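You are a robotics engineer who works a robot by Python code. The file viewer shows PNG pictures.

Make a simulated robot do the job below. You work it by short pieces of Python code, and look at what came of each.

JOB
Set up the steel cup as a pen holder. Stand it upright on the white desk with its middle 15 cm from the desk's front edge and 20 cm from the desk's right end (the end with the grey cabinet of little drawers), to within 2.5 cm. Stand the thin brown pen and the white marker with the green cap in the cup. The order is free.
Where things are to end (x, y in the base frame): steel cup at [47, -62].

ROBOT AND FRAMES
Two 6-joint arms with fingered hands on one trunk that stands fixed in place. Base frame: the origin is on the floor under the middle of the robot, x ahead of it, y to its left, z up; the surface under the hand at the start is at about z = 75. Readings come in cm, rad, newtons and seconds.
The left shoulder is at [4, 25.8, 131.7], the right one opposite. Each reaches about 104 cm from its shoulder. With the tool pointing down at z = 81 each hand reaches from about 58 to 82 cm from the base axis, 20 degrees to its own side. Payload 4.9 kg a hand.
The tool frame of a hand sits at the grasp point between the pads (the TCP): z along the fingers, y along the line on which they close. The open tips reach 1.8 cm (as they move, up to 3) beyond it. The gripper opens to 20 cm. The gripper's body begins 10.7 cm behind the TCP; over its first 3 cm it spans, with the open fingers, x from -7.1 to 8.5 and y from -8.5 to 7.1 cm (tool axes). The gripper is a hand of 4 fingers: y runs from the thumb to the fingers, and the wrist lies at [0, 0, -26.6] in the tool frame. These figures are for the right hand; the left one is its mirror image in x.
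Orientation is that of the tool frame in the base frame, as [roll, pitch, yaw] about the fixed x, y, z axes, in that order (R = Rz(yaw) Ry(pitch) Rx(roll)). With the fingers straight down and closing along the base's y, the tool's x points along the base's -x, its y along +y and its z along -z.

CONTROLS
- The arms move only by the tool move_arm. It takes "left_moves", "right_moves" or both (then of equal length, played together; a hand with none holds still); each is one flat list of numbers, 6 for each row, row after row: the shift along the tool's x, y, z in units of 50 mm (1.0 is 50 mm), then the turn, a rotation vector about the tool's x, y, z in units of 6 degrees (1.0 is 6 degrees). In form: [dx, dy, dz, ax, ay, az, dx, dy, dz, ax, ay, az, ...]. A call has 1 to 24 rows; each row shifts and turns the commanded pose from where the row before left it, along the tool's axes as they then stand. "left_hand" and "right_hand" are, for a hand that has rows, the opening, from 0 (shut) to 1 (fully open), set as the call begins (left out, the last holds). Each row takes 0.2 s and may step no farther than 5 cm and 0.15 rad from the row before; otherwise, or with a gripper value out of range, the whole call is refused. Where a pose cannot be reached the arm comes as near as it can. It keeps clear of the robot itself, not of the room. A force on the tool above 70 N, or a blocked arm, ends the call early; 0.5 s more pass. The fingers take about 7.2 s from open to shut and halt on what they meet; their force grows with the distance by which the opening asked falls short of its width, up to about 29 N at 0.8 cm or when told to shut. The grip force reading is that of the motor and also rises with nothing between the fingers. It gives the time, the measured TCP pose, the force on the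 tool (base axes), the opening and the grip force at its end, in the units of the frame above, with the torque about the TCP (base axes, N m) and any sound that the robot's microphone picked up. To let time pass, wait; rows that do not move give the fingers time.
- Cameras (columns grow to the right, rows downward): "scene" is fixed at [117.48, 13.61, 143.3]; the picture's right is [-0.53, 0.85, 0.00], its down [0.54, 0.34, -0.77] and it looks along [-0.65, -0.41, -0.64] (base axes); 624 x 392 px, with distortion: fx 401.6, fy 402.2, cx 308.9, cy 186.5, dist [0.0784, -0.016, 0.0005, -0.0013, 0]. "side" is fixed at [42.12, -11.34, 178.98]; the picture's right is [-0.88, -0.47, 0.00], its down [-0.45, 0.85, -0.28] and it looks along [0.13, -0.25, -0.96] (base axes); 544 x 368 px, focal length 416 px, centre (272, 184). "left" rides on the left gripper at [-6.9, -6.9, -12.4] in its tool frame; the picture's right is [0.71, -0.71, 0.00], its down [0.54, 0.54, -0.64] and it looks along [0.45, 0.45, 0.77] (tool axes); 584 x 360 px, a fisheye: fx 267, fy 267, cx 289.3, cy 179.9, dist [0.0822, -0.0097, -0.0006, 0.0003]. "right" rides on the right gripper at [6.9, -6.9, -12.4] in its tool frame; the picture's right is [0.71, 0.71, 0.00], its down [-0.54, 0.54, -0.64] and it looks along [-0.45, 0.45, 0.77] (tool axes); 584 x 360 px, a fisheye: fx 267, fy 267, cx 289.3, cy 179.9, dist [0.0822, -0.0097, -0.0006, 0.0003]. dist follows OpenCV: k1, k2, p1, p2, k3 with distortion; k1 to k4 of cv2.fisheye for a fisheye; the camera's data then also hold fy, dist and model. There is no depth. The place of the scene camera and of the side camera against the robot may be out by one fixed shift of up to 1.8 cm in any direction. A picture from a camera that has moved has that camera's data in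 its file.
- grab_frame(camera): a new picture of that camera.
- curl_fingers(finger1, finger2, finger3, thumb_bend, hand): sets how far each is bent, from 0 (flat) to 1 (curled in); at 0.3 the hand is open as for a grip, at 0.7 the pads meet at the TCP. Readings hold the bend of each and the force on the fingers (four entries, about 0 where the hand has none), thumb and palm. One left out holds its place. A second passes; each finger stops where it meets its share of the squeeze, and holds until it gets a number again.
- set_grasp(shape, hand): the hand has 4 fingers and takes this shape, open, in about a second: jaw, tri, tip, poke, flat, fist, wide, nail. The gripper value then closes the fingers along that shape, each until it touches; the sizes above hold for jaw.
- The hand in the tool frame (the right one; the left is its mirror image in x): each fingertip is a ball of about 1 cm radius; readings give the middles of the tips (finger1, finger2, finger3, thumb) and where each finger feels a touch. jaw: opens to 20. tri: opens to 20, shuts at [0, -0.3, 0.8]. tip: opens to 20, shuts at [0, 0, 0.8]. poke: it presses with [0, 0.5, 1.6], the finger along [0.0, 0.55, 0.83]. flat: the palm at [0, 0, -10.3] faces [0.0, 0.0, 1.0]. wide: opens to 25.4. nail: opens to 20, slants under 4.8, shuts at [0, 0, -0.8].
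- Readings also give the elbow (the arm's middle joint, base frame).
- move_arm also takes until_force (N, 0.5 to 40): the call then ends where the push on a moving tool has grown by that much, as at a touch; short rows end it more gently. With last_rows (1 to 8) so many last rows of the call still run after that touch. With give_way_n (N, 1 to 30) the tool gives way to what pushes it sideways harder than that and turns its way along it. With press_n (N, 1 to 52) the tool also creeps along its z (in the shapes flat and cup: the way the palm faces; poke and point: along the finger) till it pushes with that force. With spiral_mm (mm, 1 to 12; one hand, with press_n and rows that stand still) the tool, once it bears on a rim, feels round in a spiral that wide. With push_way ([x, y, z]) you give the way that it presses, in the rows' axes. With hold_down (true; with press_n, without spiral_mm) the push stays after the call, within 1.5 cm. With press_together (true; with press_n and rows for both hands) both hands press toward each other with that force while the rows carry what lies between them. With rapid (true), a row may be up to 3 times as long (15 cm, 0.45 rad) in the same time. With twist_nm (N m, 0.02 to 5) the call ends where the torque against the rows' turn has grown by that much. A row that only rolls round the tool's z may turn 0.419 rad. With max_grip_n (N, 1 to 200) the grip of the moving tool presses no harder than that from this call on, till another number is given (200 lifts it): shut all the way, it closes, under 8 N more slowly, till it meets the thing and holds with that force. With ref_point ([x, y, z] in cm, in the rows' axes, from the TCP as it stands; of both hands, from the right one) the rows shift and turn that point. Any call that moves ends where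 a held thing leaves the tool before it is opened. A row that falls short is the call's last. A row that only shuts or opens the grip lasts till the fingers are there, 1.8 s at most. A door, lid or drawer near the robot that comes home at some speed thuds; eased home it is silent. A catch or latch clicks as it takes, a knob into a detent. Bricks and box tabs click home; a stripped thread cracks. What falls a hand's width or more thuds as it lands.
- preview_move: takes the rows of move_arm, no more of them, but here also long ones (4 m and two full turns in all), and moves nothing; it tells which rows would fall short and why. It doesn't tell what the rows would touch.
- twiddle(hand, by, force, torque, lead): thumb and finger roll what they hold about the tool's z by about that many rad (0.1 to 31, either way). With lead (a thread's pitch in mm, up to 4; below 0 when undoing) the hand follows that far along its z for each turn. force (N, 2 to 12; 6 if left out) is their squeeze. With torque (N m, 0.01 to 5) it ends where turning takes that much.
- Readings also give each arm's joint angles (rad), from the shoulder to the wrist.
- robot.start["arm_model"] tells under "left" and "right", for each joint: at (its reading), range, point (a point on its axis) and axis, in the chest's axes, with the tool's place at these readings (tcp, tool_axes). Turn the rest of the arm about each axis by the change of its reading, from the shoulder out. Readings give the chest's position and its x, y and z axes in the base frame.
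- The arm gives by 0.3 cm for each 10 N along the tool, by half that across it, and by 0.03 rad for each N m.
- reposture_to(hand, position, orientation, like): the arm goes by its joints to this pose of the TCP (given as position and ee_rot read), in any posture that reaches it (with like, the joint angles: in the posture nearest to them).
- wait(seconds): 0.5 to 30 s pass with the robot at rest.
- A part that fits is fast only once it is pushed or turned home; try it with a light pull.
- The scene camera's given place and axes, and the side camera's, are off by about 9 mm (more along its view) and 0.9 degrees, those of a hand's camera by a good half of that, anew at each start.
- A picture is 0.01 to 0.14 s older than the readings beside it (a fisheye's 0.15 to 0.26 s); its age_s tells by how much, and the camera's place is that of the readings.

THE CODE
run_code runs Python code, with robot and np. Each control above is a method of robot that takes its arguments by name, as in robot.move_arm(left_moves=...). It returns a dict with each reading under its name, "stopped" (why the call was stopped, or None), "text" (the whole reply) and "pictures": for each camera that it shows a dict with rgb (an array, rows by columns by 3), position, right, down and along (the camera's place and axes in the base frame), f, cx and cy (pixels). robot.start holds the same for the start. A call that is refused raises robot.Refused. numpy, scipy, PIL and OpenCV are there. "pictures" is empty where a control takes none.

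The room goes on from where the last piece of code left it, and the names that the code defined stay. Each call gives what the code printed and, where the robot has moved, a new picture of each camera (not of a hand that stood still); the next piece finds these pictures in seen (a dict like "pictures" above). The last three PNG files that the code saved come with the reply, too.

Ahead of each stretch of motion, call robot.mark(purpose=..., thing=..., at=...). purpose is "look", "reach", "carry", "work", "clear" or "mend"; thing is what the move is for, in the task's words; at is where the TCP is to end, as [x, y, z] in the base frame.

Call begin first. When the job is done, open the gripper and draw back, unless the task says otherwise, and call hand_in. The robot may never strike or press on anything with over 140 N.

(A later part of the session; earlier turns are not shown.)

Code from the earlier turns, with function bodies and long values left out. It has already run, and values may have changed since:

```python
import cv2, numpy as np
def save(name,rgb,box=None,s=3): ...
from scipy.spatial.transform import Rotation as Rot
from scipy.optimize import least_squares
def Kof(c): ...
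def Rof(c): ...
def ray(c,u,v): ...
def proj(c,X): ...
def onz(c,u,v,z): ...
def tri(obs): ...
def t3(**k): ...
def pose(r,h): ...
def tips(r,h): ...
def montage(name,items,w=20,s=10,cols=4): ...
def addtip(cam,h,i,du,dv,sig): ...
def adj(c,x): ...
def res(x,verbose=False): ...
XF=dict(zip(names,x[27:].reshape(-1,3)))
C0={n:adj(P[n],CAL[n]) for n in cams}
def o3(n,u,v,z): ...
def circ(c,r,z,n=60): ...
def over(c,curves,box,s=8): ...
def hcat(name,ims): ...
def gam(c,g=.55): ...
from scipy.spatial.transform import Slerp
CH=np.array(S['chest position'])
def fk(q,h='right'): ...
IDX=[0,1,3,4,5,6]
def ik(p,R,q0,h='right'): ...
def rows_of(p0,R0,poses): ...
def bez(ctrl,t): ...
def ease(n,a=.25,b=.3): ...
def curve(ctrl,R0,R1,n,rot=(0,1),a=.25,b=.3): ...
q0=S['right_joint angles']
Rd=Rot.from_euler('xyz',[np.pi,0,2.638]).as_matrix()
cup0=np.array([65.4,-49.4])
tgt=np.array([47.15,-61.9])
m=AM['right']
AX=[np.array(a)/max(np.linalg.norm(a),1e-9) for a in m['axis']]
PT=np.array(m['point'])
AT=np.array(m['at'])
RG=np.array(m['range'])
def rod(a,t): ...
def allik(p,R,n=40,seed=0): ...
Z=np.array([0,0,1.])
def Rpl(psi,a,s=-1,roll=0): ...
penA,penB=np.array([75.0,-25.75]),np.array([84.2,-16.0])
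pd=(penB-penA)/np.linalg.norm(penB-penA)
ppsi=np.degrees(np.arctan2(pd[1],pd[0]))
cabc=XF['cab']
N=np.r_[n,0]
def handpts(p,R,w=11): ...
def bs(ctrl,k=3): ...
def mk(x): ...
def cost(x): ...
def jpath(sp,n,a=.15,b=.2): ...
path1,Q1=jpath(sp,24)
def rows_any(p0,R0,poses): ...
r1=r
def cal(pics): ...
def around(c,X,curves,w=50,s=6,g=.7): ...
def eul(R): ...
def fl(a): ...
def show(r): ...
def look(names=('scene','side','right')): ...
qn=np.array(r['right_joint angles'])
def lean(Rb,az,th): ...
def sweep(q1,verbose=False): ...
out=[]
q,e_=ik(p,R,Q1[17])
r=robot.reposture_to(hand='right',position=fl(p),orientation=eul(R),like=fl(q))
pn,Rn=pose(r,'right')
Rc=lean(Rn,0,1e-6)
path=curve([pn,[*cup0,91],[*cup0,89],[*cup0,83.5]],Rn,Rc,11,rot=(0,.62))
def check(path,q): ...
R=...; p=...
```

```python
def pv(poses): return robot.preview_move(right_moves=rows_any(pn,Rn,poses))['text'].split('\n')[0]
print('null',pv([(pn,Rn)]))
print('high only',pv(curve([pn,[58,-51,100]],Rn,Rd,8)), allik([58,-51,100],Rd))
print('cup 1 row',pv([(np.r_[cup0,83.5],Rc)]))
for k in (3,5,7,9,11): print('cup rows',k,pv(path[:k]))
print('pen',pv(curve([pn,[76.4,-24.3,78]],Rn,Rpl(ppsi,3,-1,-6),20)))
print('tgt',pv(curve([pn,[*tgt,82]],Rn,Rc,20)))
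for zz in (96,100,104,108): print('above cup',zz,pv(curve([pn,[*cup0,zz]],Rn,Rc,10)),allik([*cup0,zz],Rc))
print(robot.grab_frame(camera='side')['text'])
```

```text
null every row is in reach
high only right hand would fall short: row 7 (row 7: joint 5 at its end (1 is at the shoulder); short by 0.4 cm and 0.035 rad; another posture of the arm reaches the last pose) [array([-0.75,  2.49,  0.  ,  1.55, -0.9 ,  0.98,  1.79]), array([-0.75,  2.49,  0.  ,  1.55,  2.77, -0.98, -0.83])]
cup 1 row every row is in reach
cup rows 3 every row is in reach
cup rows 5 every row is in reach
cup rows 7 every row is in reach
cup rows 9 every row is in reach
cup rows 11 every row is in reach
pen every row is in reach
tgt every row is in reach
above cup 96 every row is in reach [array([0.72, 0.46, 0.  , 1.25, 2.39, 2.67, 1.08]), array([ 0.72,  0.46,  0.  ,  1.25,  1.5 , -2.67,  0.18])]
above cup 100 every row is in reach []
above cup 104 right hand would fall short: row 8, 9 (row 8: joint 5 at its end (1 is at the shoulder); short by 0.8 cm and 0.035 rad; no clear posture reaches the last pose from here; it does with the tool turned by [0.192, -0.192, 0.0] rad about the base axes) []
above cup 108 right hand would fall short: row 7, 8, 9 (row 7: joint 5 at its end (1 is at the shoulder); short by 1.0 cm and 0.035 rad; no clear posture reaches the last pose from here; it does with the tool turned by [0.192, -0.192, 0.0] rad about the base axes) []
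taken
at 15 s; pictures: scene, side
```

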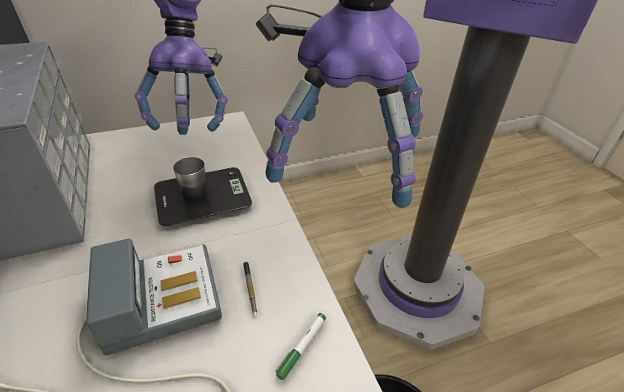

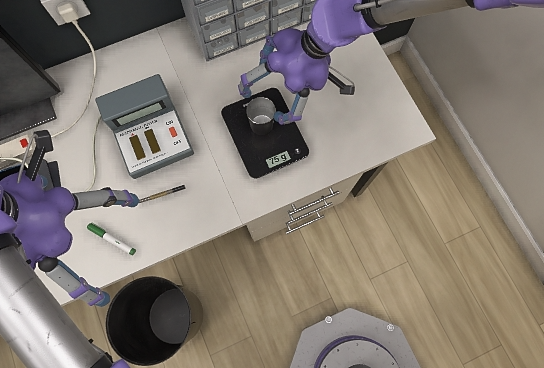

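```python
qn=np.array(r['right_joint angles'])
def fkp(q): p,R,_=fk(q); return p,Rot.from_matrix(R).as_matrix()
qh=np.array([-0.6,2.4,0,1.6,2.4,-1.2,-.8]); print(fkp(qh)[0],fkp(qh)[1][:,2],allik(*fkp(qh)))
for k in (1,4,12): print(k,pv([fkp(qn+(qh-qn)*s) for s in np.arange(1,k+1)/k]))
qh2=np.array([-0.7,2.1,0,1.7,2.3,-.6,-.6])
pp=[fkp(qn+(qh2-qn)*s) for s in np.arange(1,5)/4]
print(pv(pp+curve([pp[-1][0],[*cup0,83.5]],pp[-1][1],Rc,10)))
# where the two elbow postures meet (joint 2 = pi/2): nearest wrist places
best=[]
for a in np.linspace(-1.1,.2,53):
    for b in np.linspace(1.2,2.3,45):
        w=fk([a,np.pi/2,0,b,0,0,0])[2][5]; best.append((np.linalg.norm(w-fk(qn)[2][5])+np.linalg.norm(w-np.r_[cup0,116]),a,b,*w))
print(fk(qn)[2][5]); print(np.array(sorted(best)[:6]))
```

```text
[ 54.91 -59.63 105.67] [-0.04 -0.27 -0.96] [array([-0.6 ,  2.4 ,  0.  ,  1.6 , -1.4 ,  1.2 ,  1.68]), array([-0.6,  2.4,  0. ,  1.6,  2.4, -1.2, -0.8])]
1 right hand would fall short: row 1 (row 1: joint 5 at its end (1 is at the shoulder); short by 4.0 cm and 0.227 rad; another posture of the arm reaches the last pose)
4 right hand would fall short: row 4 (row 4: joint 5 at its end (1 is at the shoulder); short by 5.6 cm and 0.209 rad; another posture of the arm reaches the last pose)
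12 right hand would fall short: row 10, 11, 12 (row 10: joint 5 at its end (1 is at the shoulder); short by 1.5 cm and 0.07 rad; another posture of the arm reaches the last pose)
every row is in reach
[ 53.02 -56.18 119.75]
[[ 29.79  -0.25   1.82  45.26 -56.42 121.07]
 [ 29.83  -0.23   1.82  45.51 -56.42 122.11]
 [ 29.89  -0.25   1.85  45.09 -55.44 121.12]
 [ 29.91  -0.25   1.8   45.42 -57.41 121.03]
 [ 29.92  -0.23   1.85  45.33 -55.44 122.15]
 [ 29.95  -0.23   1.8   45.67 -57.41 122.07]]
at 15 s; pictures: scene, side
```

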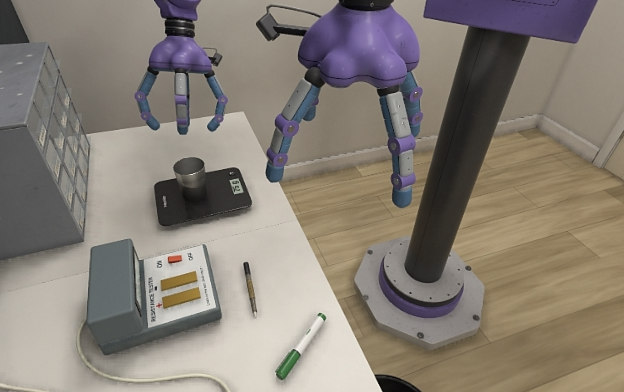

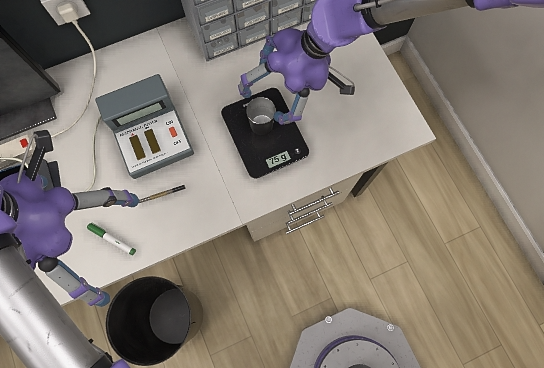

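```python
np.set_printoptions(precision=3,suppress=True,linewidth=160)
def jac(q):
    p,R,_=fk(q); J=np.zeros((6,6))
    for k,i in enumerate(IDX):
        d=np.array(q,float); d[i]+=1e-5; p2,R2,_=fk(d); J[:3,k]=(p2-p)/1e-5/100; J[3:,k]=Rot.from_matrix(R2@np.linalg.inv(R)).as_rotvec()/1e-5
    return J
def err(q,p,R):
    pp,RR=fkp(q); return np.r_[(p-pp)/100,Rot.from_matrix(R@RR.T).as_rotvec()]
qs_=np.array(r1['right_joint angles']); J=jac(qs_); U,sv,Vt=np.linalg.svd(J); print(sv); print(Vt[-2:])
for k in (9,10,11,12):
    e_=err(qs_,*path1[k]); print(k+1,e_,'JTe',J.T@e_,'UTe',U.T@e_)
for q in [q0]+Q1[7:15]: print(np.linalg.svd(jac(q))[1])
q2_=np.array([-0.963, 2.559, 0.0, 1.442, 2.857, -0.586, -0.777]); J=jac(q2_)
for k in (18,19,20,21):
    e_=err(q2_,*path1[k]); print(k+1,e_,'JTe',J.T@e_)
```

```text
[1.881 1.437 1.13  0.348 0.166 0.002]
[[ 0.204 -0.446 -0.364 -0.301  0.609 -0.407]
 [-0.044  0.058 -0.005  0.735 -0.032 -0.673]]
10 [-0.008  0.001  0.001  0.01   0.109  0.097] JTe [-0.111  0.041  0.101 -0.021  0.112 -0.018] UTe [ 0.034  0.123  0.037 -0.057  0.023 -0.003]
11 [-0.     0.001  0.001  0.007  0.011  0.021] JTe [-0.01   0.005  0.023 -0.003  0.019 -0.004] UTe [ 0.005  0.021 -0.003 -0.007  0.007  0.001]
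12 [ 0.003 -0.001  0.001 -0.014 -0.052 -0.08 ] JTe [ 0.054 -0.029 -0.082  0.02  -0.073  0.019] UTe [-0.017 -0.086 -0.004  0.03  -0.027 -0.003]
13 [-0.001 -0.003 -0.002 -0.049 -0.052 -0.188] JTe [ 0.051 -0.056 -0.192  0.047 -0.137  0.051] UTe [-0.02  -0.173  0.046  0.041 -0.079 -0.012]
[1.672 1.486 1.208 0.367 0.255 0.011]
[1.852 1.455 1.097 0.412 0.18  0.024]
[1.87  1.463 1.078 0.394 0.181 0.018]
[1.878 1.458 1.092 0.362 0.19  0.01 ]
[1.875 1.44  1.137 0.319 0.205 0.003]
[1.864 1.426 1.184 0.273 0.222 0.001]
[1.848 1.463 1.169 0.255 0.208 0.004]
[1.829 1.53  1.116 0.262 0.177 0.024]
[1.803 1.576 1.097 0.266 0.183 0.055]
19 [-0.004 -0.003  0.009 -0.    -0.119 -0.012] JTe [ 0.123 -0.01  -0.105  0.017  0.108  0.011]
20 [0.001 0.003 0.002 0.001 0.001 0.001] JTe [-0.     0.001  0.002  0.    -0.001 -0.001]
21 [ 0.003  0.008 -0.005 -0.002  0.096  0.009] JTe [-0.097  0.011  0.084 -0.014 -0.087 -0.009]
22 [ 0.003  0.012 -0.011 -0.006  0.163  0.011] JTe [-0.168  0.015  0.143 -0.022 -0.146 -0.011]
at 15 s; pictures: none, as the robot has not moved
```

```python
# last commanded pose (the reposture's goal)
R_stop2=Rot.from_euler('xyz',[2.98,0.144,2.326]).as_matrix()
Rcmd=lean(R_stop2,30,25); pcmd=np.r_[cup0,83.3]+13*(.5*Z-.5*Rcmd[:,2]); print(pcmd,eul(Rcmd))
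TA=Rot.from_matrix(np.array(m['tool_axes']).T).as_matrix()
def fkJ(q):
    R=np.eye(3);t=np.zeros(3);ax=[];pt=[]
    for i in IDX:
        ax.append(R@AX[i]);pt.append(R@PT[i]+t); Ri=rod(AX[i],q[i]-AT[i]); t=R@(PT[i]-Ri@PT[i])+t;R=R@Ri
    p=R@np.array(m['tcp'])+t; ax=np.array(ax)
    return p+CH,R@TA,np.r_[np.cross(ax,p-np.array(pt)).T/100,ax.T]
def track(q,poses,lam,it,w=1):
    q=np.array(q,float); W=np.array([1,1,1,w,w,w]); out=[]
    for p,R in poses:
        qo=q.copy()
        for _ in range(it):
            pp,RR,J=fkJ(q); e_=np.r_[(p-pp)/100,Rot.from_matrix(R@RR.T).as_rotvec()]*W; J=J*W[:,None]
            if np.linalg.norm(e_)<1e-4: break
            d=J.T@np.linalg.solve(J@J.T+lam**2*np.eye(6),e_); q[IDX]+=d*min(1,.2/np.abs(d).max()); q=np.clip(q,RG[:,0]-.0175,RG[:,1]+.0175)
        out.append(q.copy())
    return np.array(out)
def ticks(p,R,path):
    o=[]
    for p2,R2 in path: o+=[((p+p2)/2,Slerp([0,1],Rot.from_matrix([R,R2]))(.5).as_matrix()),(p2,R2)]; p,R=p2,R2
    return o+[o[-1]]*4
SH=fk(np.zeros(7))[2][1]
q4s=np.linspace(.5,2.5,200); Ws=np.array([fk([0,np.pi/2,0,b,0,0,0])[2][5]-SH for b in q4s]); FR=np.c_[np.hypot(Ws[:,0],Ws[:,2]),Ws[:,1]]
cen=least_squares(lambda c:np.linalg.norm(FR-c[:2],axis=1)-c[2],[3,-37,40]).x; print(cen)
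def depth(W):
    d=W-SH; return np.hypot(np.hypot(d[0],d[2])-cen[0],d[1]-cen[1])-cen[2]
def setdepth(W,dl):
    for _ in range(4):
        g=np.array([depth(W+1e-4*v)-depth(W) for v in np.eye(3)])/1e-4; W=W+g*(dl-depth(W))
    return W
W0=pcmd-26.6*Rcmd[:,2]; print(W0,depth(W0))
def cross_path(beyond=-.12):
    dl=[7.0,5.4,3.4,1.7,.6,.1,beyond,beyond,beyond,beyond,.05,.4,1.1,2.0]
    th=[25,24.5,24,23.5,23.5,24.5,27,30,33,36,39,41,41.5,40.5]
    ro=[0,-1,-3,-6,-10,-15,-21,-28,-35,-42,-49,-55,-59,-61]
    out=[]
    for i,(d,t,a) in enumerate(zip(dl,th,ro)):
        s=(i+1)/len(dl); W=setdepth(W0+np.array([0,0,-4.])*s,d); R=lean(Rcmd@rod(Z,np.radians(a)),30-12*s,t); out.append((W+26.6*R[:,2],R))
    return out
cp=cross_path(); rows=rows_of(pcmd,Rcmd,cp)
for (p,R),qq in zip(cp,track(qn,ticks(pcmd,Rcmd,cp),.03,5)[1::2]): print(p,qq,handpts(p,R,7)[:,2].min().round(1))
sw=[fkp(q2_+(np.array([0.32,0.85,0,1.57,1.64,-1.83,-0.19])-q2_)*s) for s in np.linspace(0,1,50)]
for lam in (.003,.01,.03,.1):
  for it in (2,8,30):
    print(lam,it,[(track(q2_,sw,lam,it,w)[-1,1].round(2),[track(qn,ticks(pcmd,Rcmd,cross_path(b)),lam,it,w)[-1,1].round(2).item() for b in (-.25,-.12,0,.08)]) for w in (1,.3)])
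for b in (0,-.12,-.25,-.4,-.7): print(b,robot.preview_move(right_moves=rows_of(pcmd,Rcmd,cross_path(b)))['text'].split('\n')[0])
```

```text
[ 63.021 -50.774  95.691] [2.7187595704889587, 0.11109985892072793, 2.335977687133636]
[  3.274 -37.319  39.923]
[ 53.285 -56.394 119.799] 7.998640989841377
[ 62.08  -51.072  95.657] [-0.762  2.251  0.     1.602  2.828 -0.509 -1.018] 92.1
[ 60.375 -51.557  95.682] [-0.705  2.175  0.     1.649  2.632 -0.528 -0.894] 92.2
[ 58.284 -52.095  95.825] [-0.617  2.057  0.     1.705  2.386 -0.595 -0.742] 92.4
[ 56.478 -52.585  95.917] [-0.517  1.92   0.     1.751  2.18  -0.709 -0.632] 92.6
[ 55.436 -52.892  95.967] [-0.42   1.783  0.     1.779  2.039 -0.837 -0.593] 92.8
[ 55.351 -52.937  96.06 ] [-0.348  1.678  0.     1.791  1.956 -0.922 -0.628] 93.0
[ 56.104 -52.702  96.4  ] [-0.292  1.596  0.     1.795  1.897 -0.956 -0.716] 93.3
[ 57.241 -52.396  96.844] [-0.269  1.558  0.     1.795  1.863 -0.93  -0.848] 93.5
[ 58.354 -52.138  97.352] [-0.266  1.546  0.     1.794  1.842 -0.875 -0.99 ] 93.5
[ 59.44  -51.929  97.922] [-0.269  1.543  0.     1.794  1.825 -0.809 -1.134] 93.6
[ 60.655 -51.745  98.504] [-0.248  1.507  0.     1.793  1.789 -0.78  -1.266] 93.7
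[ 61.677 -51.7    98.781] [-0.173  1.399  0.     1.783  1.72  -0.85  -1.353] 93.7
[ 62.523 -51.802  98.507] [-0.096  1.289  0.     1.765  1.658 -0.951 -1.404] 93.3
[ 63.053 -52.045  97.71 ] [-0.029  1.194  0.     1.741  1.608 -1.061 -1.421] 92.6
0.003 2 [(np.float64(2.29), [1.95, 1.95, 1.95, 1.95]), (np.float64(2.29), [1.95, 1.19, 1.95, 1.95])]
0.003 8 [(np.float64(2.29), [1.19, 1.19, 1.95, 1.95]), (np.float64(2.29), [1.19, 1.19, 1.95, 1.95])]
0.003 30 [(np.float64(2.29), [1.95, 1.19, 1.95, 1.95]), (np.float64(2.29), [1.95, 1.19, 1.95, 1.95])]
0.01 2 [(np.float64(2.29), [1.19, 1.19, 1.19, 1.95]), (np.float64(2.29), [1.19, 1.19, 1.19, 1.95])]
0.01 8 [(np.float64(2.29), [1.19, 1.19, 1.19, 1.95]), (np.float64(2.29), [1.19, 1.19, 1.19, 1.95])]
0.01 30 [(np.float64(2.29), [1.19, 1.19, 1.19, 1.95]), (np.float64(2.29), [1.19, 1.19, 1.19, 1.95])]
0.03 2 [(np.float64(2.29), [1.19, 1.19, 1.19, 1.19]), (np.float64(2.29), [1.19, 1.19, 1.19, 1.19])]
0.03 8 [(np.float64(2.29), [1.19, 1.19, 1.19, 1.95]), (np.float64(2.29), [1.19, 1.19, 1.19, 1.95])]
0.03 30 [(np.float64(2.29), [1.19, 1.19, 1.19, 1.95]), (np.float64(2.29), [1.19, 1.19, 1.19, 1.95])]
0.1 2 [(np.float64(2.28), [1.24, 1.26, 1.29, 1.33]), (np.float64(2.27), [1.33, 1.37, 1.44, 1.49])]
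0.1 8 [(np.float64(2.28), [1.19, 1.19, 1.19, 1.19]), (np.float64(2.28), [1.19, 1.19, 1.19, 1.19])]
0.1 30 [(np.float64(2.28), [1.19, 1.19, 1.19, 1.19]), (np.float64(2.28), [1.19, 1.19, 1.19, 1.19])]
0 every row is in reach
-0.12 every row is in reach
-0.25 right hand would fall short: row 8 (row 8: the arm can't take that pose from this posture; short by 1.0 cm and 0.14 rad; another posture of the arm reaches the last pose)
-0.4 every row is in reach
-0.7 right hand would fall short: row 7 (row 7: the arm can't take that pose from this posture; short by 0.4 cm and 0.07 rad; another posture of the arm reaches the last pose)
at 15 s; pictures: scene, side
```

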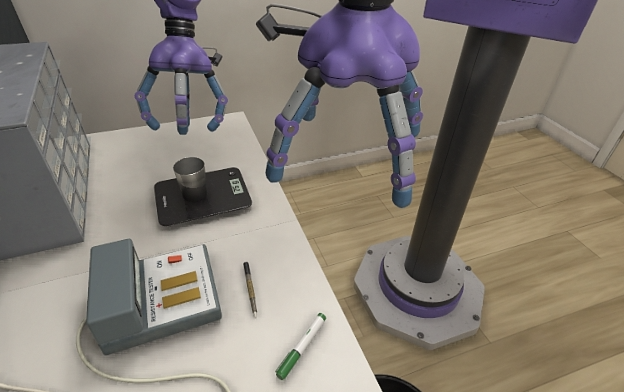

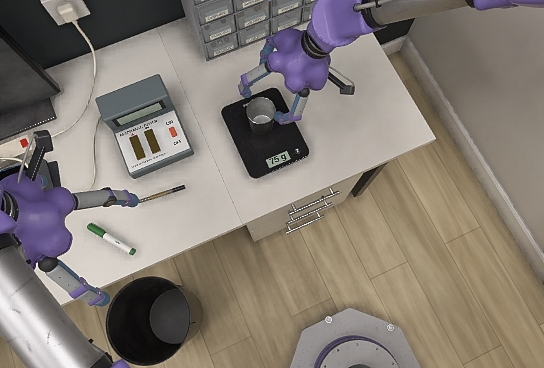

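```python
np.set_printoptions(precision=2)
robot.mark(purpose='mend',thing='steel cup',at=fl(cp[-1][0]))
r=robot.move_arm(right_moves=rows_of(pcmd,Rcmd,cp)); show(r)
pn,Rn=pose(r,'right'); qn=np.array(r['right_joint angles']); print('cmd',cp[-1][0],eul(cp[-1][1]))
if qn[1]<1.45:
    Rc=lean(Rn,0,1e-6)
    path=curve([pn,[*cup0,92],[*cup0,90],[*cup0,83.5]],Rn,Rc,14,rot=(0,.6),a=.12)
    check(path,qn)
    for p,R in path:
        t=p+np.array(r['right_fingertips'])@R.T; print(np.hypot(np.linalg.norm(t[:,:2]-cup0,axis=1)-3.6,np.maximum(0,t[:,2]-85.65))-1)
    print(pv(path))
```

```text
time: 17.8
right_position: [63.14, -52.04, 97.75]
right_ee_rot: [3.086, 0.702, -2.909]
right_contact_force: [0.0, 0.2, 0.2]
right_wrist_torque: [0.0, 0.0, 0.0]
right_width: 9.87
right_grasp_force: 0.1
right_shape: jaw
right_bend: [0.5, 0.5, 0.5, 0.5]
right_finger forces: [0.0, 0.0, 0.0, 0.0, 0.0, 0.1]
right_fingertips: [[5.9, 0.04, 0.83], [0.02, 5.97, 0.76], [-5.93, -0.02, 0.83], [-0.02, -6.0, 0.79]]
right_joint angles: [-0.024, 1.189, 0.0, 1.737, 1.609, -1.07, -1.424]
right_elbow: [6.86, -60.27, 117.76]
right joints allow a turn about the tool's z of: [4.363, -1.571] 
stopped None
cmd [ 63.05 -52.04  97.71] [3.0880916389737645, 0.7051789987591515, -2.9098666273483285]
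[ 63.27 -51.88  97.41] [ 0.59  0.2  -0.78] [ 0.03  1.12  0.    1.72  1.59 -1.18 -1.39] 0.0
[ 63.67 -51.42  96.36] [ 0.52  0.17 -0.84] [ 0.16  0.98  0.    1.68  1.55 -1.46 -1.32] 0.0
[ 64.08 -50.94  95.18] [ 0.43  0.14 -0.89] [ 0.28  0.84  0.    1.62  1.5  -1.72 -1.25] 0.0
[ 64.46 -50.5   93.96] [ 0.34  0.11 -0.93] [ 0.38  0.73  0.    1.55  1.47 -1.93 -1.19] 0.0
[ 64.79 -50.12  92.71] [ 0.24  0.08 -0.97] [ 0.47  0.63  0.    1.46  1.42 -2.11 -1.14] 0.0
[ 65.04 -49.82  91.42] [ 0.15  0.05 -0.99] [ 0.55  0.54  0.    1.36  1.37 -2.26 -1.11] 0.0
[ 65.21 -49.62  90.1 ] [ 0.05  0.02 -1.  ] [ 0.62  0.47  0.    1.25  1.31 -2.36 -1.08] 0.0
[ 65.32 -49.49  88.76] [ 0. -0. -1.] [ 0.65  0.44  0.    1.18  1.25 -2.37 -1.1 ] 0.0
[ 65.37 -49.43  87.42] [ 0. -0. -1.] [ 0.64  0.43  0.    1.16  1.21 -2.32 -1.14] 0.0
[ 65.39 -49.41  86.07] [ 0. -0. -1.] [ 0.64  0.43  0.    1.14  1.17 -2.28 -1.18] 0.0
[ 65.4  -49.4   84.94] [ 0. -0. -1.] [ 0.63  0.42  0.    1.12  1.14 -2.24 -1.21] 0.0
[ 65.4  -49.4   84.14] [ 0. -0. -1.] [ 0.63  0.42  0.    1.11  1.12 -2.21 -1.23] 0.0
[ 65.4  -49.4   83.66] [ 0. -0. -1.] [ 0.63  0.41  0.    1.1   1.11 -2.19 -1.24] 0.0
[ 65.4 -49.4  83.5] [ 0. -0. -1.] [ 0.62  0.41  0.    1.1   1.11 -2.19 -1.24] 0.0
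[ 7.18 10.45 13.8  10.8 ]
[ 6.53  9.35 12.25  9.66]
[ 5.82  8.13 10.49  8.39]
[5.13 6.91 8.72 7.12]
[4.45 5.69 6.95 5.87]
[3.78 4.48 5.18 4.63]
[3.16 3.32 3.46 3.45]
[2.31 2.29 2.19 2.39]
[1.52 1.55 1.48 1.61]
[1.31 1.36 1.32 1.41]
[1.3  1.37 1.33 1.4 ]
[1.3  1.37 1.33 1.4 ]
[1.3  1.37 1.33 1.4 ]
[1.3  1.37 1.33 1.4 ]
every row is in reach
at 18 s; pictures: scene, right, side
```

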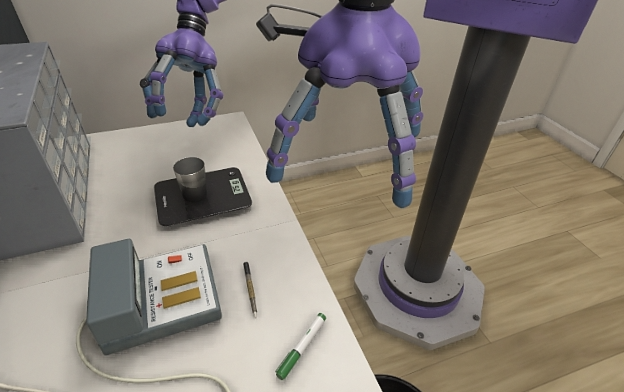

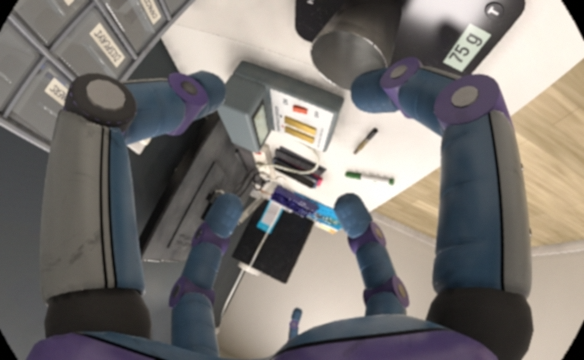

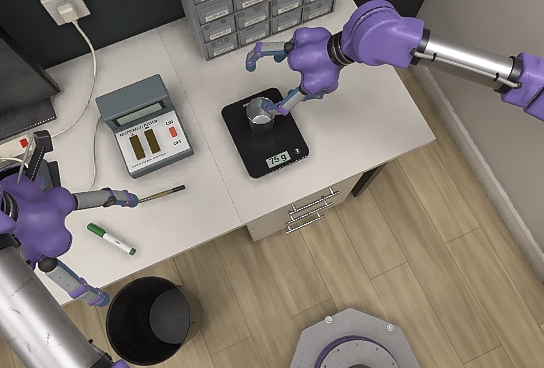

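```python
robot.mark(purpose='reach',thing='steel cup',at=[65.4,-49.4,83.5])
r=robot.move_arm(right_moves=rows_of(pn,Rn,path)); show(r)
if np.linalg.norm(np.array(r['right_position'])-[*cup0,83.5])<.4:
    r=robot.move_arm(right_moves=[0.]*6,right_hand=0,max_grip_n=10); show(r)
C=look()
cu=[circ(cup0,3.6,85.65),circ(cup0,2.9,76.8),tips(r,'right')]
hcat('cup.png',[around(C['scene'],[*cup0,85],cu),around(C['side'],[*cup0,85],cu),around(C['right'],[*cup0,85],cu,100,3)])
```

```text
time: 20.9
right_position: [65.44, -49.35, 83.33]
right_ee_rot: [-3.14, 0.006, -2.893]
right_contact_force: [0.5, -0.3, 0.7]
right_wrist_torque: [0.02, -0.01, 0.0]
right_width: 9.87
right_grasp_force: 0.1
right_shape: jaw
right_bend: [0.5, 0.5, 0.5, 0.5]
right_finger forces: [0.0, 0.0, 0.1, 0.0, 0.0, 0.1]
right_fingertips: [[5.9, 0.04, 0.83], [0.02, 5.97, 0.76], [-5.93, -0.02, 0.83], [-0.02, -6.0, 0.79]]
right_joint angles: [0.618, 0.417, 0.0, 1.103, 1.103, -2.171, -1.248]
right_elbow: [26.4, -40.7, 105.85]
right joints allow a turn about the tool's z of: [4.189, -1.745] 
stopped None
time: 23.2
right_position: [65.45, -49.35, 83.34]
right_ee_rot: [-3.14, 0.006, -2.893]
right_contact_force: [-0.6, 0.4, -1.0]
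right_mean force: [-0.01, -0.12, 0.22]
right_wrist_torque: [0.0, 0.01, -0.03]
right_width: 5.75
right_grasp_force: 10.2
right_shape: jaw
right_bend: [0.58, 0.57, 0.59, 0.59]
right_finger forces: [9.3, 10.0, 7.8, 0.1, 10.8, 0.1]
right_fingertips: [[4.0, 0.05, 0.78], [0.05, 4.29, 0.79], [-3.98, -0.05, 0.83], [0.09, -3.68, 0.76]]
right_touch: [[3.29, 0.14, 0.8], [-0.01, 3.61, 0.8], [-3.07, 0.0, 0.68], [0.07, -2.96, 0.83]]
right_joint angles: [0.618, 0.417, 0.0, 1.103, 1.103, -2.171, -1.248]
right_elbow: [26.4, -40.7, 105.85]
right joints allow a turn about the tool's z of: [4.189, -1.745] 
stopped None
at 23 s; pictures: scene, right, side, cup.png
```

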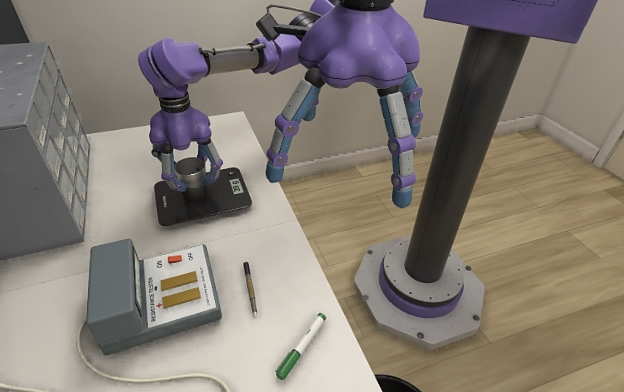

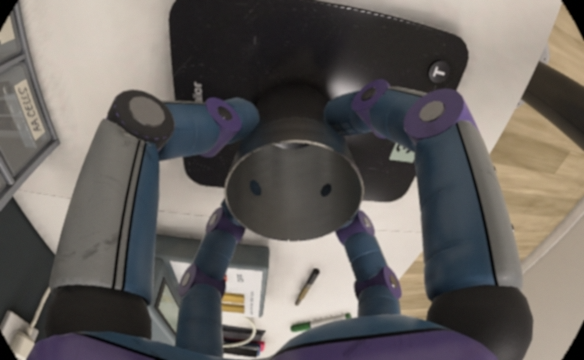

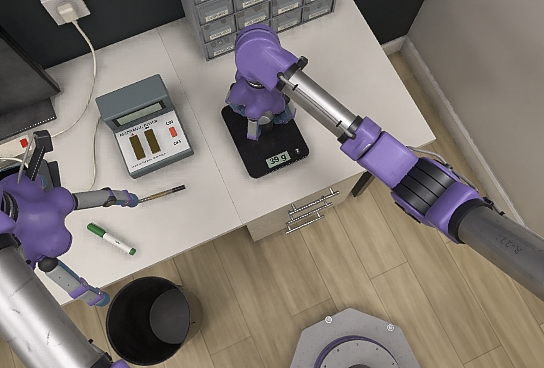

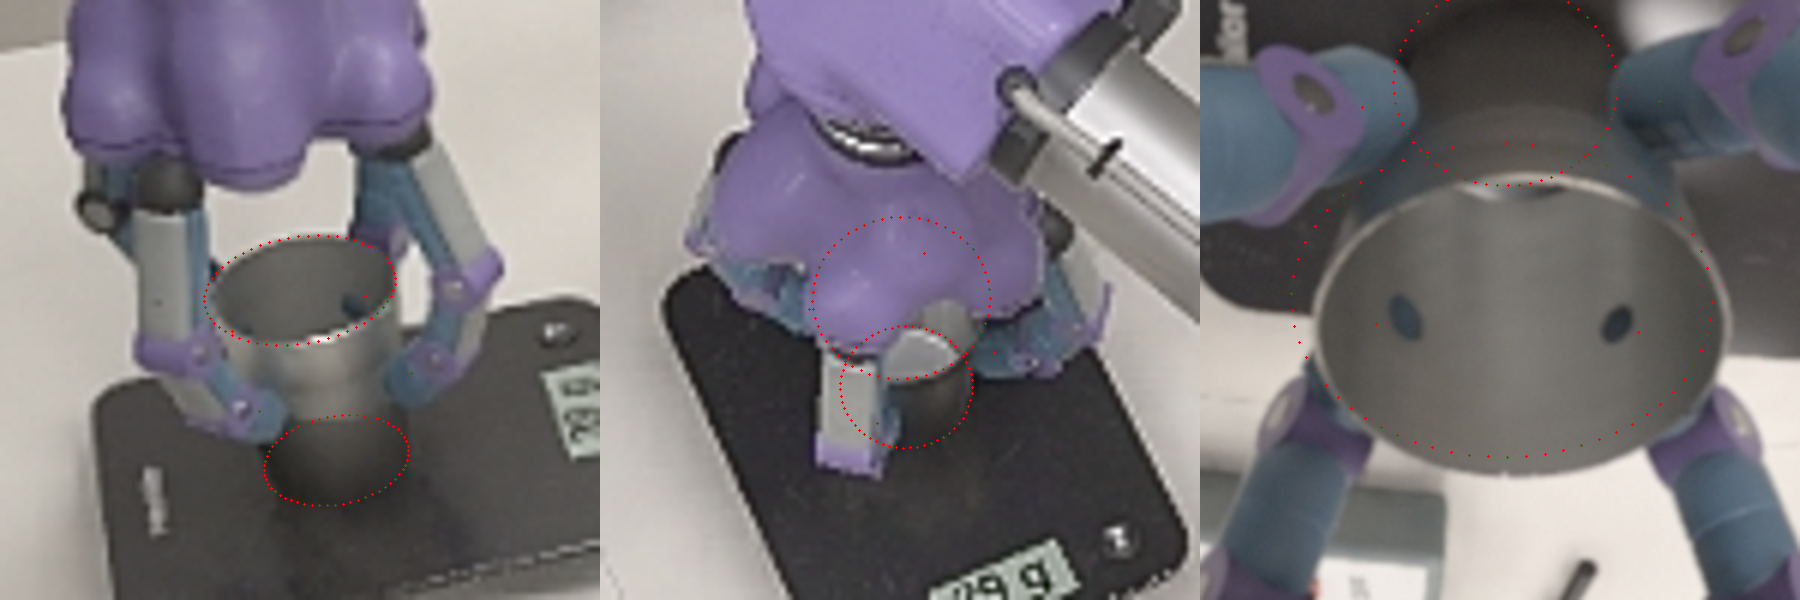

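```python
C_grip=C; r_grip=r
pn,Rn=pose(r,'right'); off=Rn@np.array([0,.3,0]); T=tgt-off[:2]
path=curve([pn,pn+[0,0,8],[*T,90],[*T,82.3]],Rn,Rn,14)
qe=check(path,r['right_joint angles']); print(pv(path))
robot.mark(purpose='carry',thing='steel cup',at=[*fl(T),81.5])
r=robot.move_arm(right_moves=rows_of(pn,Rn,path)); show(r)
if r['stopped'] is None and r['right_position'][2]<82.8:
    r=robot.move_arm(right_moves=[0,0,.04,0,0,0]*8,until_force=2.5); show(r)
C=look()
cu=[circ(tgt,3.6,83.85),circ(tgt,2.9,75),tips(r,'right')]
hcat('cup.png',[around(C['scene'],[*tgt,82],cu),around(C['side'],[*tgt,82],cu),around(C['right'],[*tgt,82],cu,100,3)])
```

```text
[ 65.44 -49.36  83.73] [ 0.01 -0.   -1.  ] [ 0.62  0.42  0.    1.11  1.11 -2.19 -1.23] 0.0
[ 65.21 -49.52  84.85] [ 0.01 -0.   -1.  ] [ 0.62  0.43  0.    1.14  1.15 -2.23 -1.2 ] 0.0
[ 64.27 -50.18  86.4 ] [ 0.01 -0.   -1.  ] [ 0.6   0.46  0.    1.19  1.22 -2.3  -1.15] 0.0
[ 62.36 -51.52  87.75] [ 0.01 -0.   -1.  ] [ 0.56  0.51  0.    1.27  1.33 -2.36 -1.09] 0.0
[ 60.22 -53.03  88.46] [ 0.01 -0.   -1.  ] [ 0.5   0.58  0.    1.34  1.43 -2.38 -1.05] 0.0
[ 58.02 -54.59  88.73] [ 0.01 -0.   -1.  ] [ 0.44  0.65  0.    1.4   1.51 -2.37 -1.03] 0.0
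[ 55.8  -56.15  88.66] [ 0.01 -0.   -1.  ] [ 0.37  0.73  0.    1.45  1.57 -2.33 -1.04] 0.0
[ 53.6  -57.7   88.29] [ 0.01 -0.   -1.  ] [ 0.29  0.81  0.    1.49  1.61 -2.26 -1.07] 0.0
[ 51.47 -59.2   87.57] [ 0.01 -0.   -1.  ] [ 0.2   0.9   0.    1.52  1.64 -2.15 -1.11] 0.0
[ 49.46 -60.61  86.41] [ 0.01 -0.   -1.  ] [ 0.11  0.97  0.    1.54  1.65 -2.04 -1.17] 0.0
[ 48.06 -61.6   84.96] [ 0.01 -0.   -1.  ] [ 0.05  1.02  0.    1.54  1.65 -1.94 -1.22] 0.0
[ 47.4  -62.07  83.57] [ 0.01 -0.   -1.  ] [ 0.02  1.02  0.    1.52  1.63 -1.89 -1.25] 0.0
[ 47.23 -62.18  82.62] [ 0.01 -0.   -1.  ] [ 0.01  1.01  0.    1.51  1.61 -1.88 -1.27] 0.0
[ 47.22 -62.19  82.3 ] [ 0.01 -0.   -1.  ] [ 0.01  1.    0.    1.51  1.6  -1.87 -1.28] 0.0
every row is in reach
time: 26.3
right_position: [47.15, -62.13, 82.53]
right_ee_rot: [-3.139, 0.003, -2.891]
right_contact_force: [-0.2, 0.3, -0.2]
right_wrist_torque: [-0.01, 0.0, -0.01]
right_width: 5.8
right_grasp_force: 9.7
right_shape: jaw
right_bend: [0.58, 0.57, 0.59, 0.59]
right_finger forces: [10.5, 10.2, 8.2, 0.0, 10.4, 0.1]
right_fingertips: [[3.97, 0.03, 0.75], [0.15, 4.32, 0.76], [-3.89, 0.04, 0.65], [0.09, -3.68, 0.76]]
right_touch: [[3.28, 0.13, 0.81], [0.13, 3.64, 0.83], [-3.08, 0.1, 0.64], [0.04, -2.95, 0.74]]
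right_joint angles: [0.017, 0.998, 0.0, 1.504, 1.599, -1.881, -1.276]
right_elbow: [7.51, -57.09, 111.67]
right joints allow a turn about the tool's z of: [4.189, -1.745] 
stopped None
time: 28.3
right_position: [47.1, -62.3, 81.52]
right_ee_rot: [-3.139, 0.003, -2.891]
right_contact_force: [-0.2, -0.4, 0.3]
right_wrist_torque: [0.01, 0.0, -0.02]
right_width: 5.85
right_grasp_force: 10.4
right_shape: jaw
right_bend: [0.58, 0.57, 0.59, 0.59]
right_finger forces: [9.9, 10.6, 8.9, 0.0, 10.8, 0.0]
right_fingertips: [[3.97, 0.03, 0.75], [-0.04, 4.35, 0.73], [-3.71, -0.01, 0.7], [0.09, -3.68, 0.76]]
right_touch: [[3.35, 0.02, 0.73], [0.1, 3.63, 0.64], [-3.15, 0.01, 0.7], [0.17, -2.99, 0.8]]
right_joint angles: [0.017, 0.981, 0.0, 1.491, 1.574, -1.869, -1.293]
right_elbow: [7.57, -56.88, 110.95]
right joints allow a turn about the tool's z of: [4.189, -1.571]
stopped in row 7 (right hand): the force on the tool changed by as much as was asked; the commanded pose now lies on the row's line, as far along as the tool got 
stopped stopped in row 7 (right hand): the force on the tool changed by as much as was asked; the commanded pose now lies on the row's line, as far along as the tool got
at 28 s; pictures: scene, right, side, cup.png
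```

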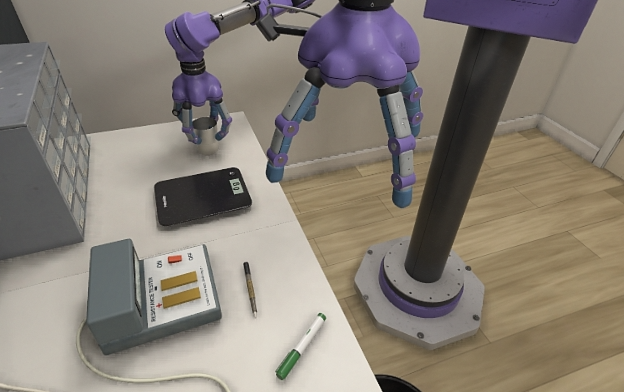

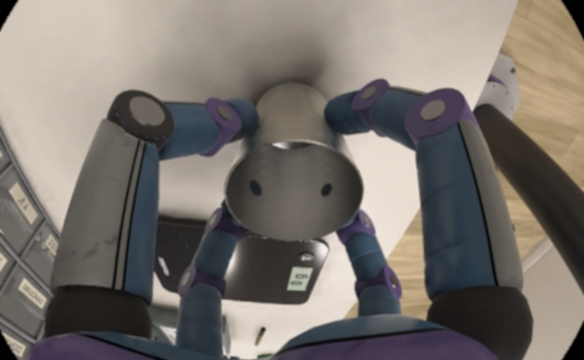

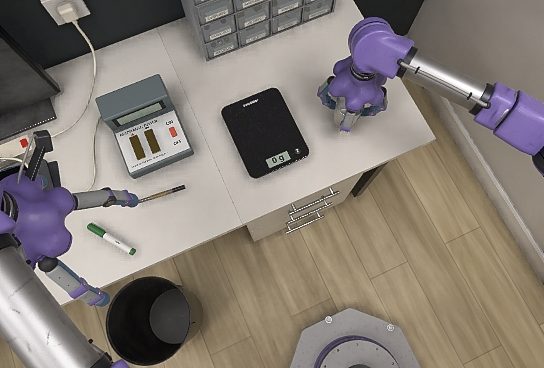

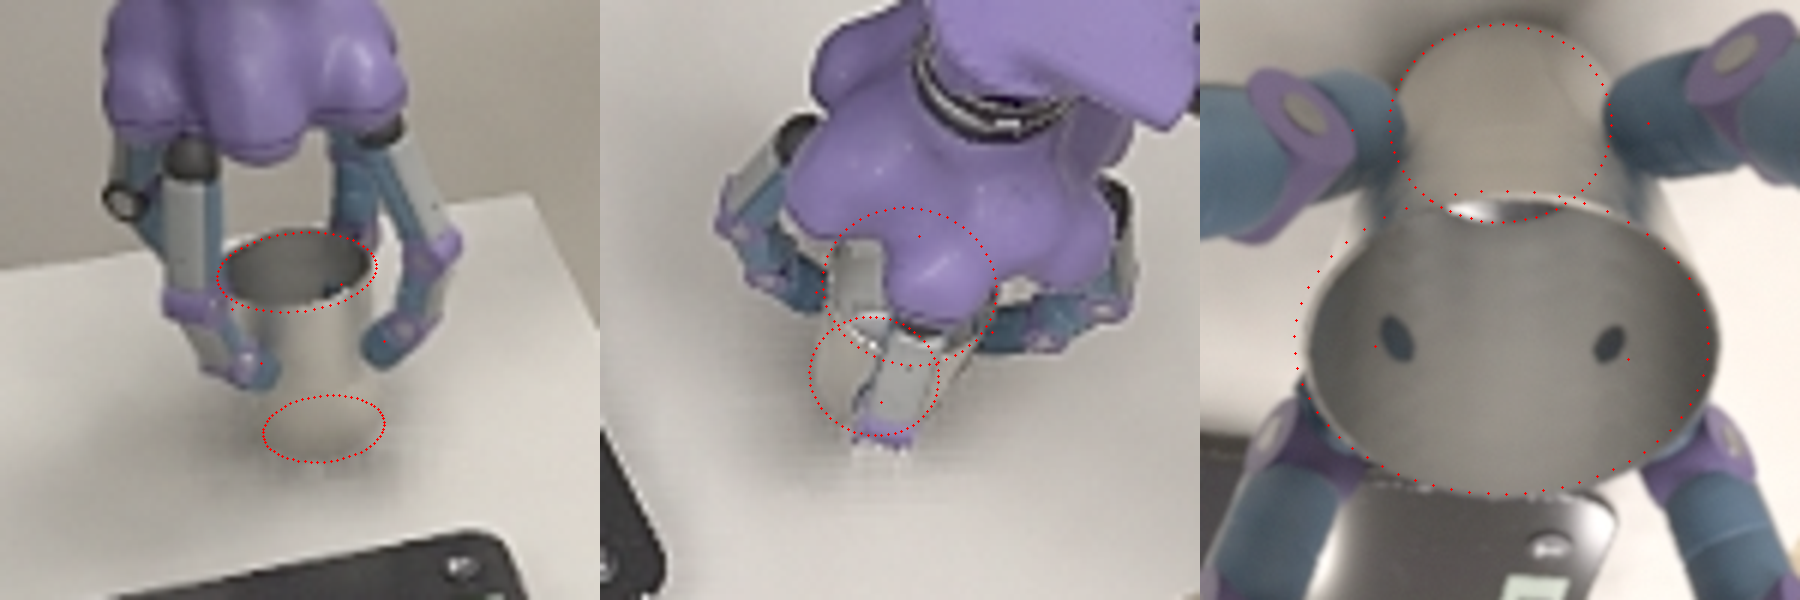

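```python
robot.mark(purpose='clear',thing='steel cup',at=fl(r['right_position']))
r=robot.move_arm(right_moves=[0.]*6,right_hand=0.42); print(r['right_width'],r['right_finger forces'],r['time'])
r=robot.set_grasp(shape='nail',hand='right'); show(r)
C=look()
cu=[circ(tgt,3.6,83.85),circ(tgt,2.9,75),tips(r,'right')]
hcat('cup.png',[around(C['scene'],[*tgt,85],cu,75,4),around(C['side'],[*tgt,82],cu,75,4),around(C['right'],[*tgt,82],cu,100,3)])
def seg(A,B,z,n=15): return np.c_[np.linspace(A,B,n),np.full(n,z)]
mA,mB=np.array([77,-5.55]),np.array([91.1,-5.7])
hcat('pens.png',[over(C_grip['right'],[seg(penA,penB,75.5,5),seg(mA,mB,75.9,5)],(250,240,370,350),8)])
```

```text
8.33 [0.1, 0.1, 0.1, 0.1, 0.0, 0.0] 29.4
time: 30.3
right_position: [47.25, -62.15, 81.41]
right_ee_rot: [-3.139, 0.003, -2.891]
right_contact_force: [-1.1, -0.2, 0.4]
right_wrist_torque: [0.01, -0.03, 0.0]
right_width: 19.39
right_grasp_force: 0.0
right_shape: nail
right_bend: [0.0, 0.3, 0.1, 0.31]
right_finger forces: [0.0, 0.1, 0.0, 0.1, 0.0, 0.1]
right_fingertips: [[14.23, 0.01, -1.02], [0.0, 10.86, 0.8], [-13.88, -0.02, -0.74], [0.0, -10.93, 0.93]]
right_joint angles: [0.021, 0.977, 0.0, 1.489, 1.573, -1.873, -1.292]
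right_elbow: [7.58, -56.47, 111.13] 
stopped None
at 30 s; pictures: scene, right, side, cup.png, pens.png
```

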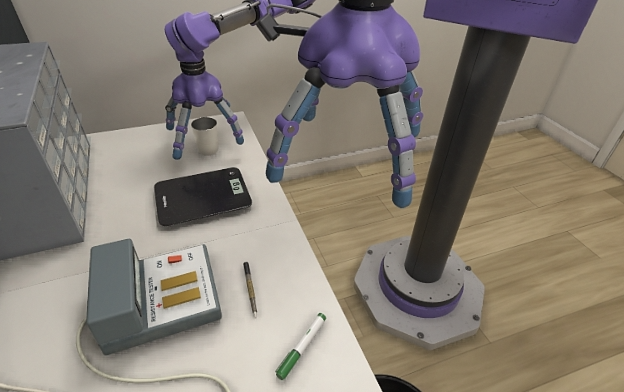

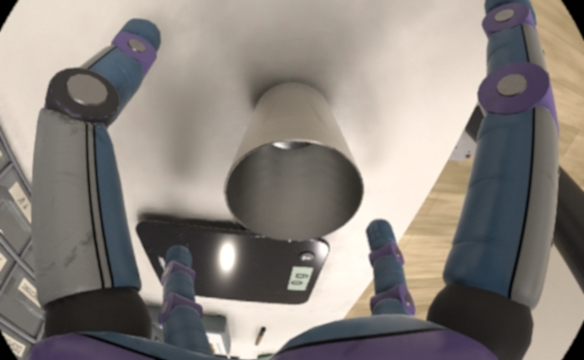

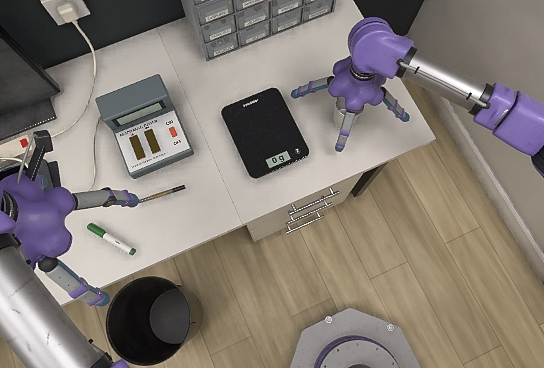

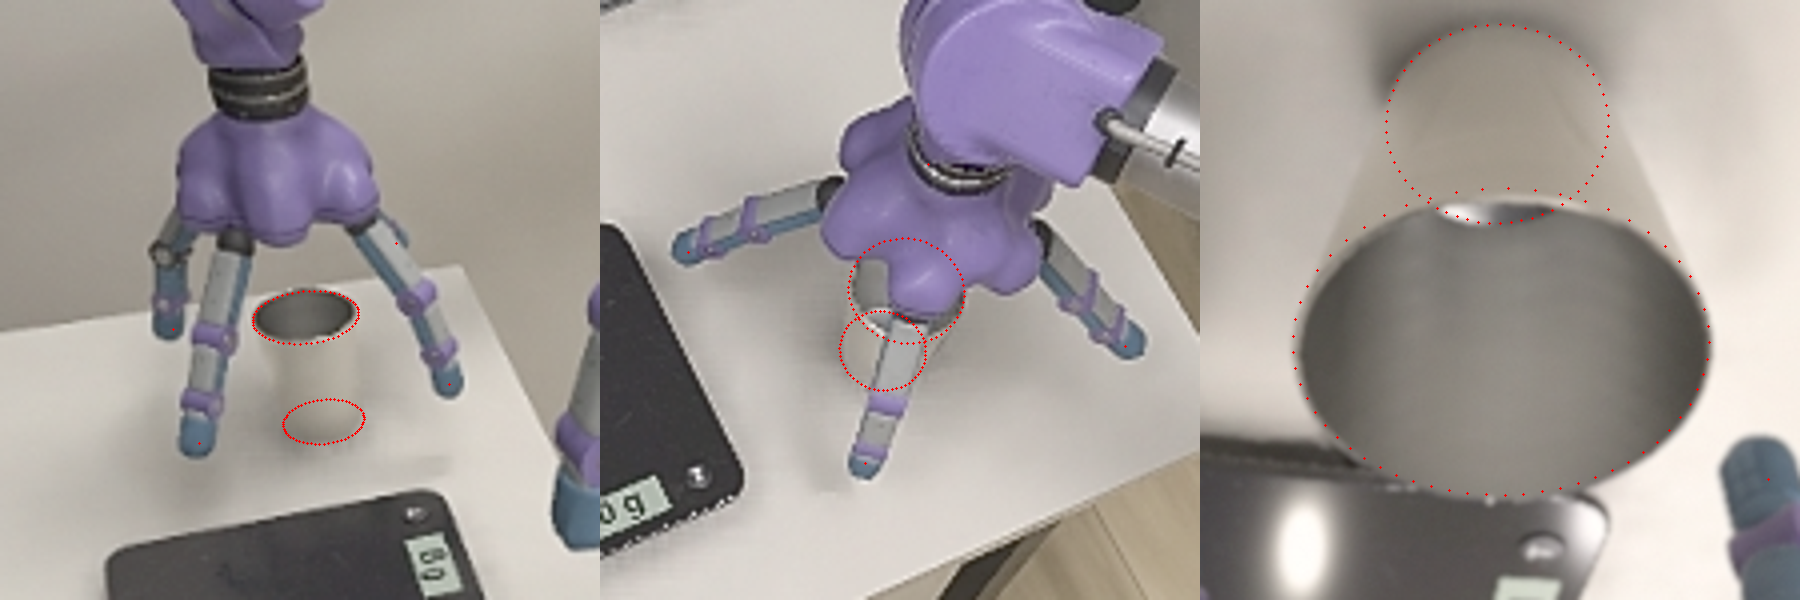

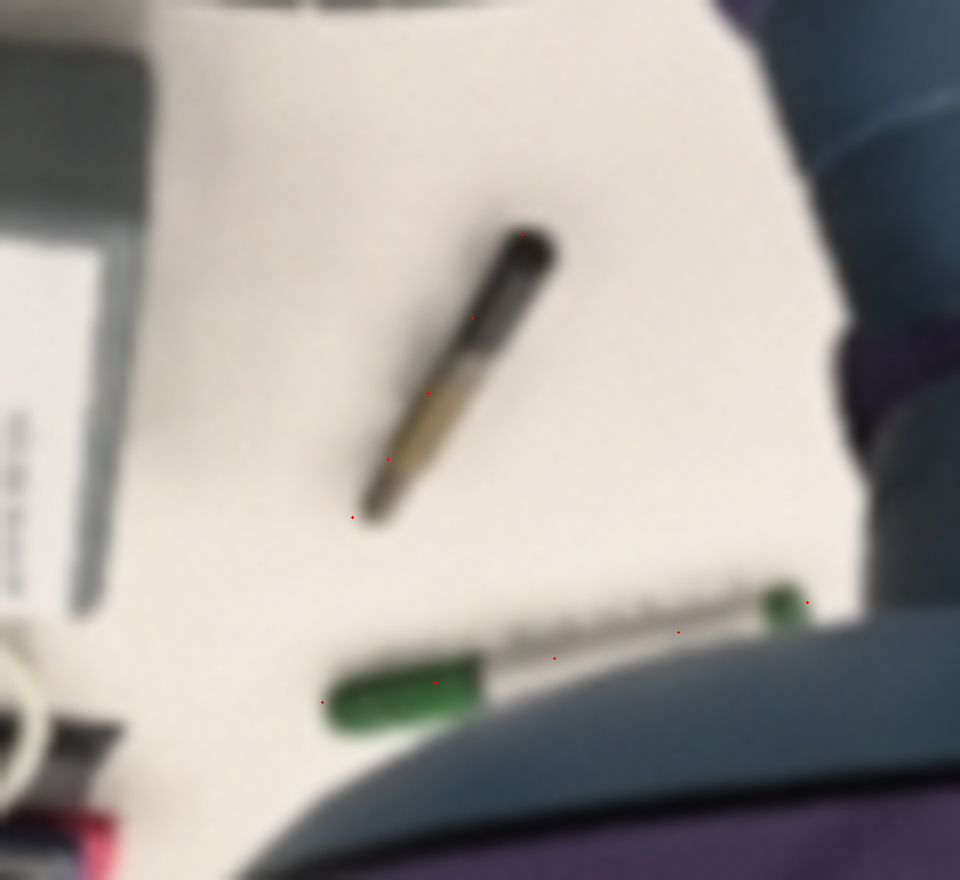

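```python
pl_=np.array([pd[1],-pd[0]])
def inpen(X): X=np.array(X); return np.array([(X[:2]-penA)@pd,(X[:2]-penA)@pl_,X[2]-75])
for nm,X in [('tester bot R',o3('side',582,460,75)),('tester bot L',o3('side',403,536,75)),('tester bot L sc',o3('scene',664,956,75)),('label FR',XF['tFR']),
   ('label FL',tri([(C0['scene'],648/3-.5,921/3-.5),(C0['side'],392/3-.5,519/3-.5)])[0]),
   ('top FR',o3('scene',619,735,78.8)),('top FL',o3('scene',663,925,78.8)),
   ('scale L1',o3('side',750,522,76.8)),('scale L2',o3('side',664,345,76.8)),('scale L3',o3('scene',745,620,76.8)),('scale L4',o3('scene',495,677,76.8))]:
    print(nm,X,inpen(X))
save('a.png',C['scene']['rgb'],(130,190,340,392),6)
save('b.png',C['side']['rgb'],(80,90,320,270),6)
save('c.png',C_grip['right']['rgb'],(150,170,400,360),5)
```

```text
tester bot R [ 77.91 -34.66  75.  ] [-4.49  8.23  0.  ]
tester bot L [ 87.98 -21.43  75.  ] [12.04  6.48  0.  ]
tester bot L sc [ 87.56 -21.52  75.  ] [11.69  6.23  0.  ]
label FR [ 78.11 -34.58  78.92] [-4.29  8.32  3.92]
label FL [ 87.9  -21.88  78.86] [11.66  6.73  3.86]
top FR [ 77.64 -33.92  78.8 ] [-4.13  7.53  3.8 ]
top FL [ 87.61 -21.    78.8 ] [12.11  5.91  3.8 ]
scale L1 [ 61.76 -36.13  76.8 ] [-16.63  -2.5    1.8 ]
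scale L2 [ 76.42 -46.97  76.8 ] [-14.46  15.6    1.8 ]
scale L3 [ 61.75 -35.53  76.8 ] [-16.21  -2.93   1.8 ]
scale L4 [ 77.03 -47.33  76.8 ] [-14.3   16.29   1.8 ]
at 30 s; pictures: a.png, b.png, c.png
```

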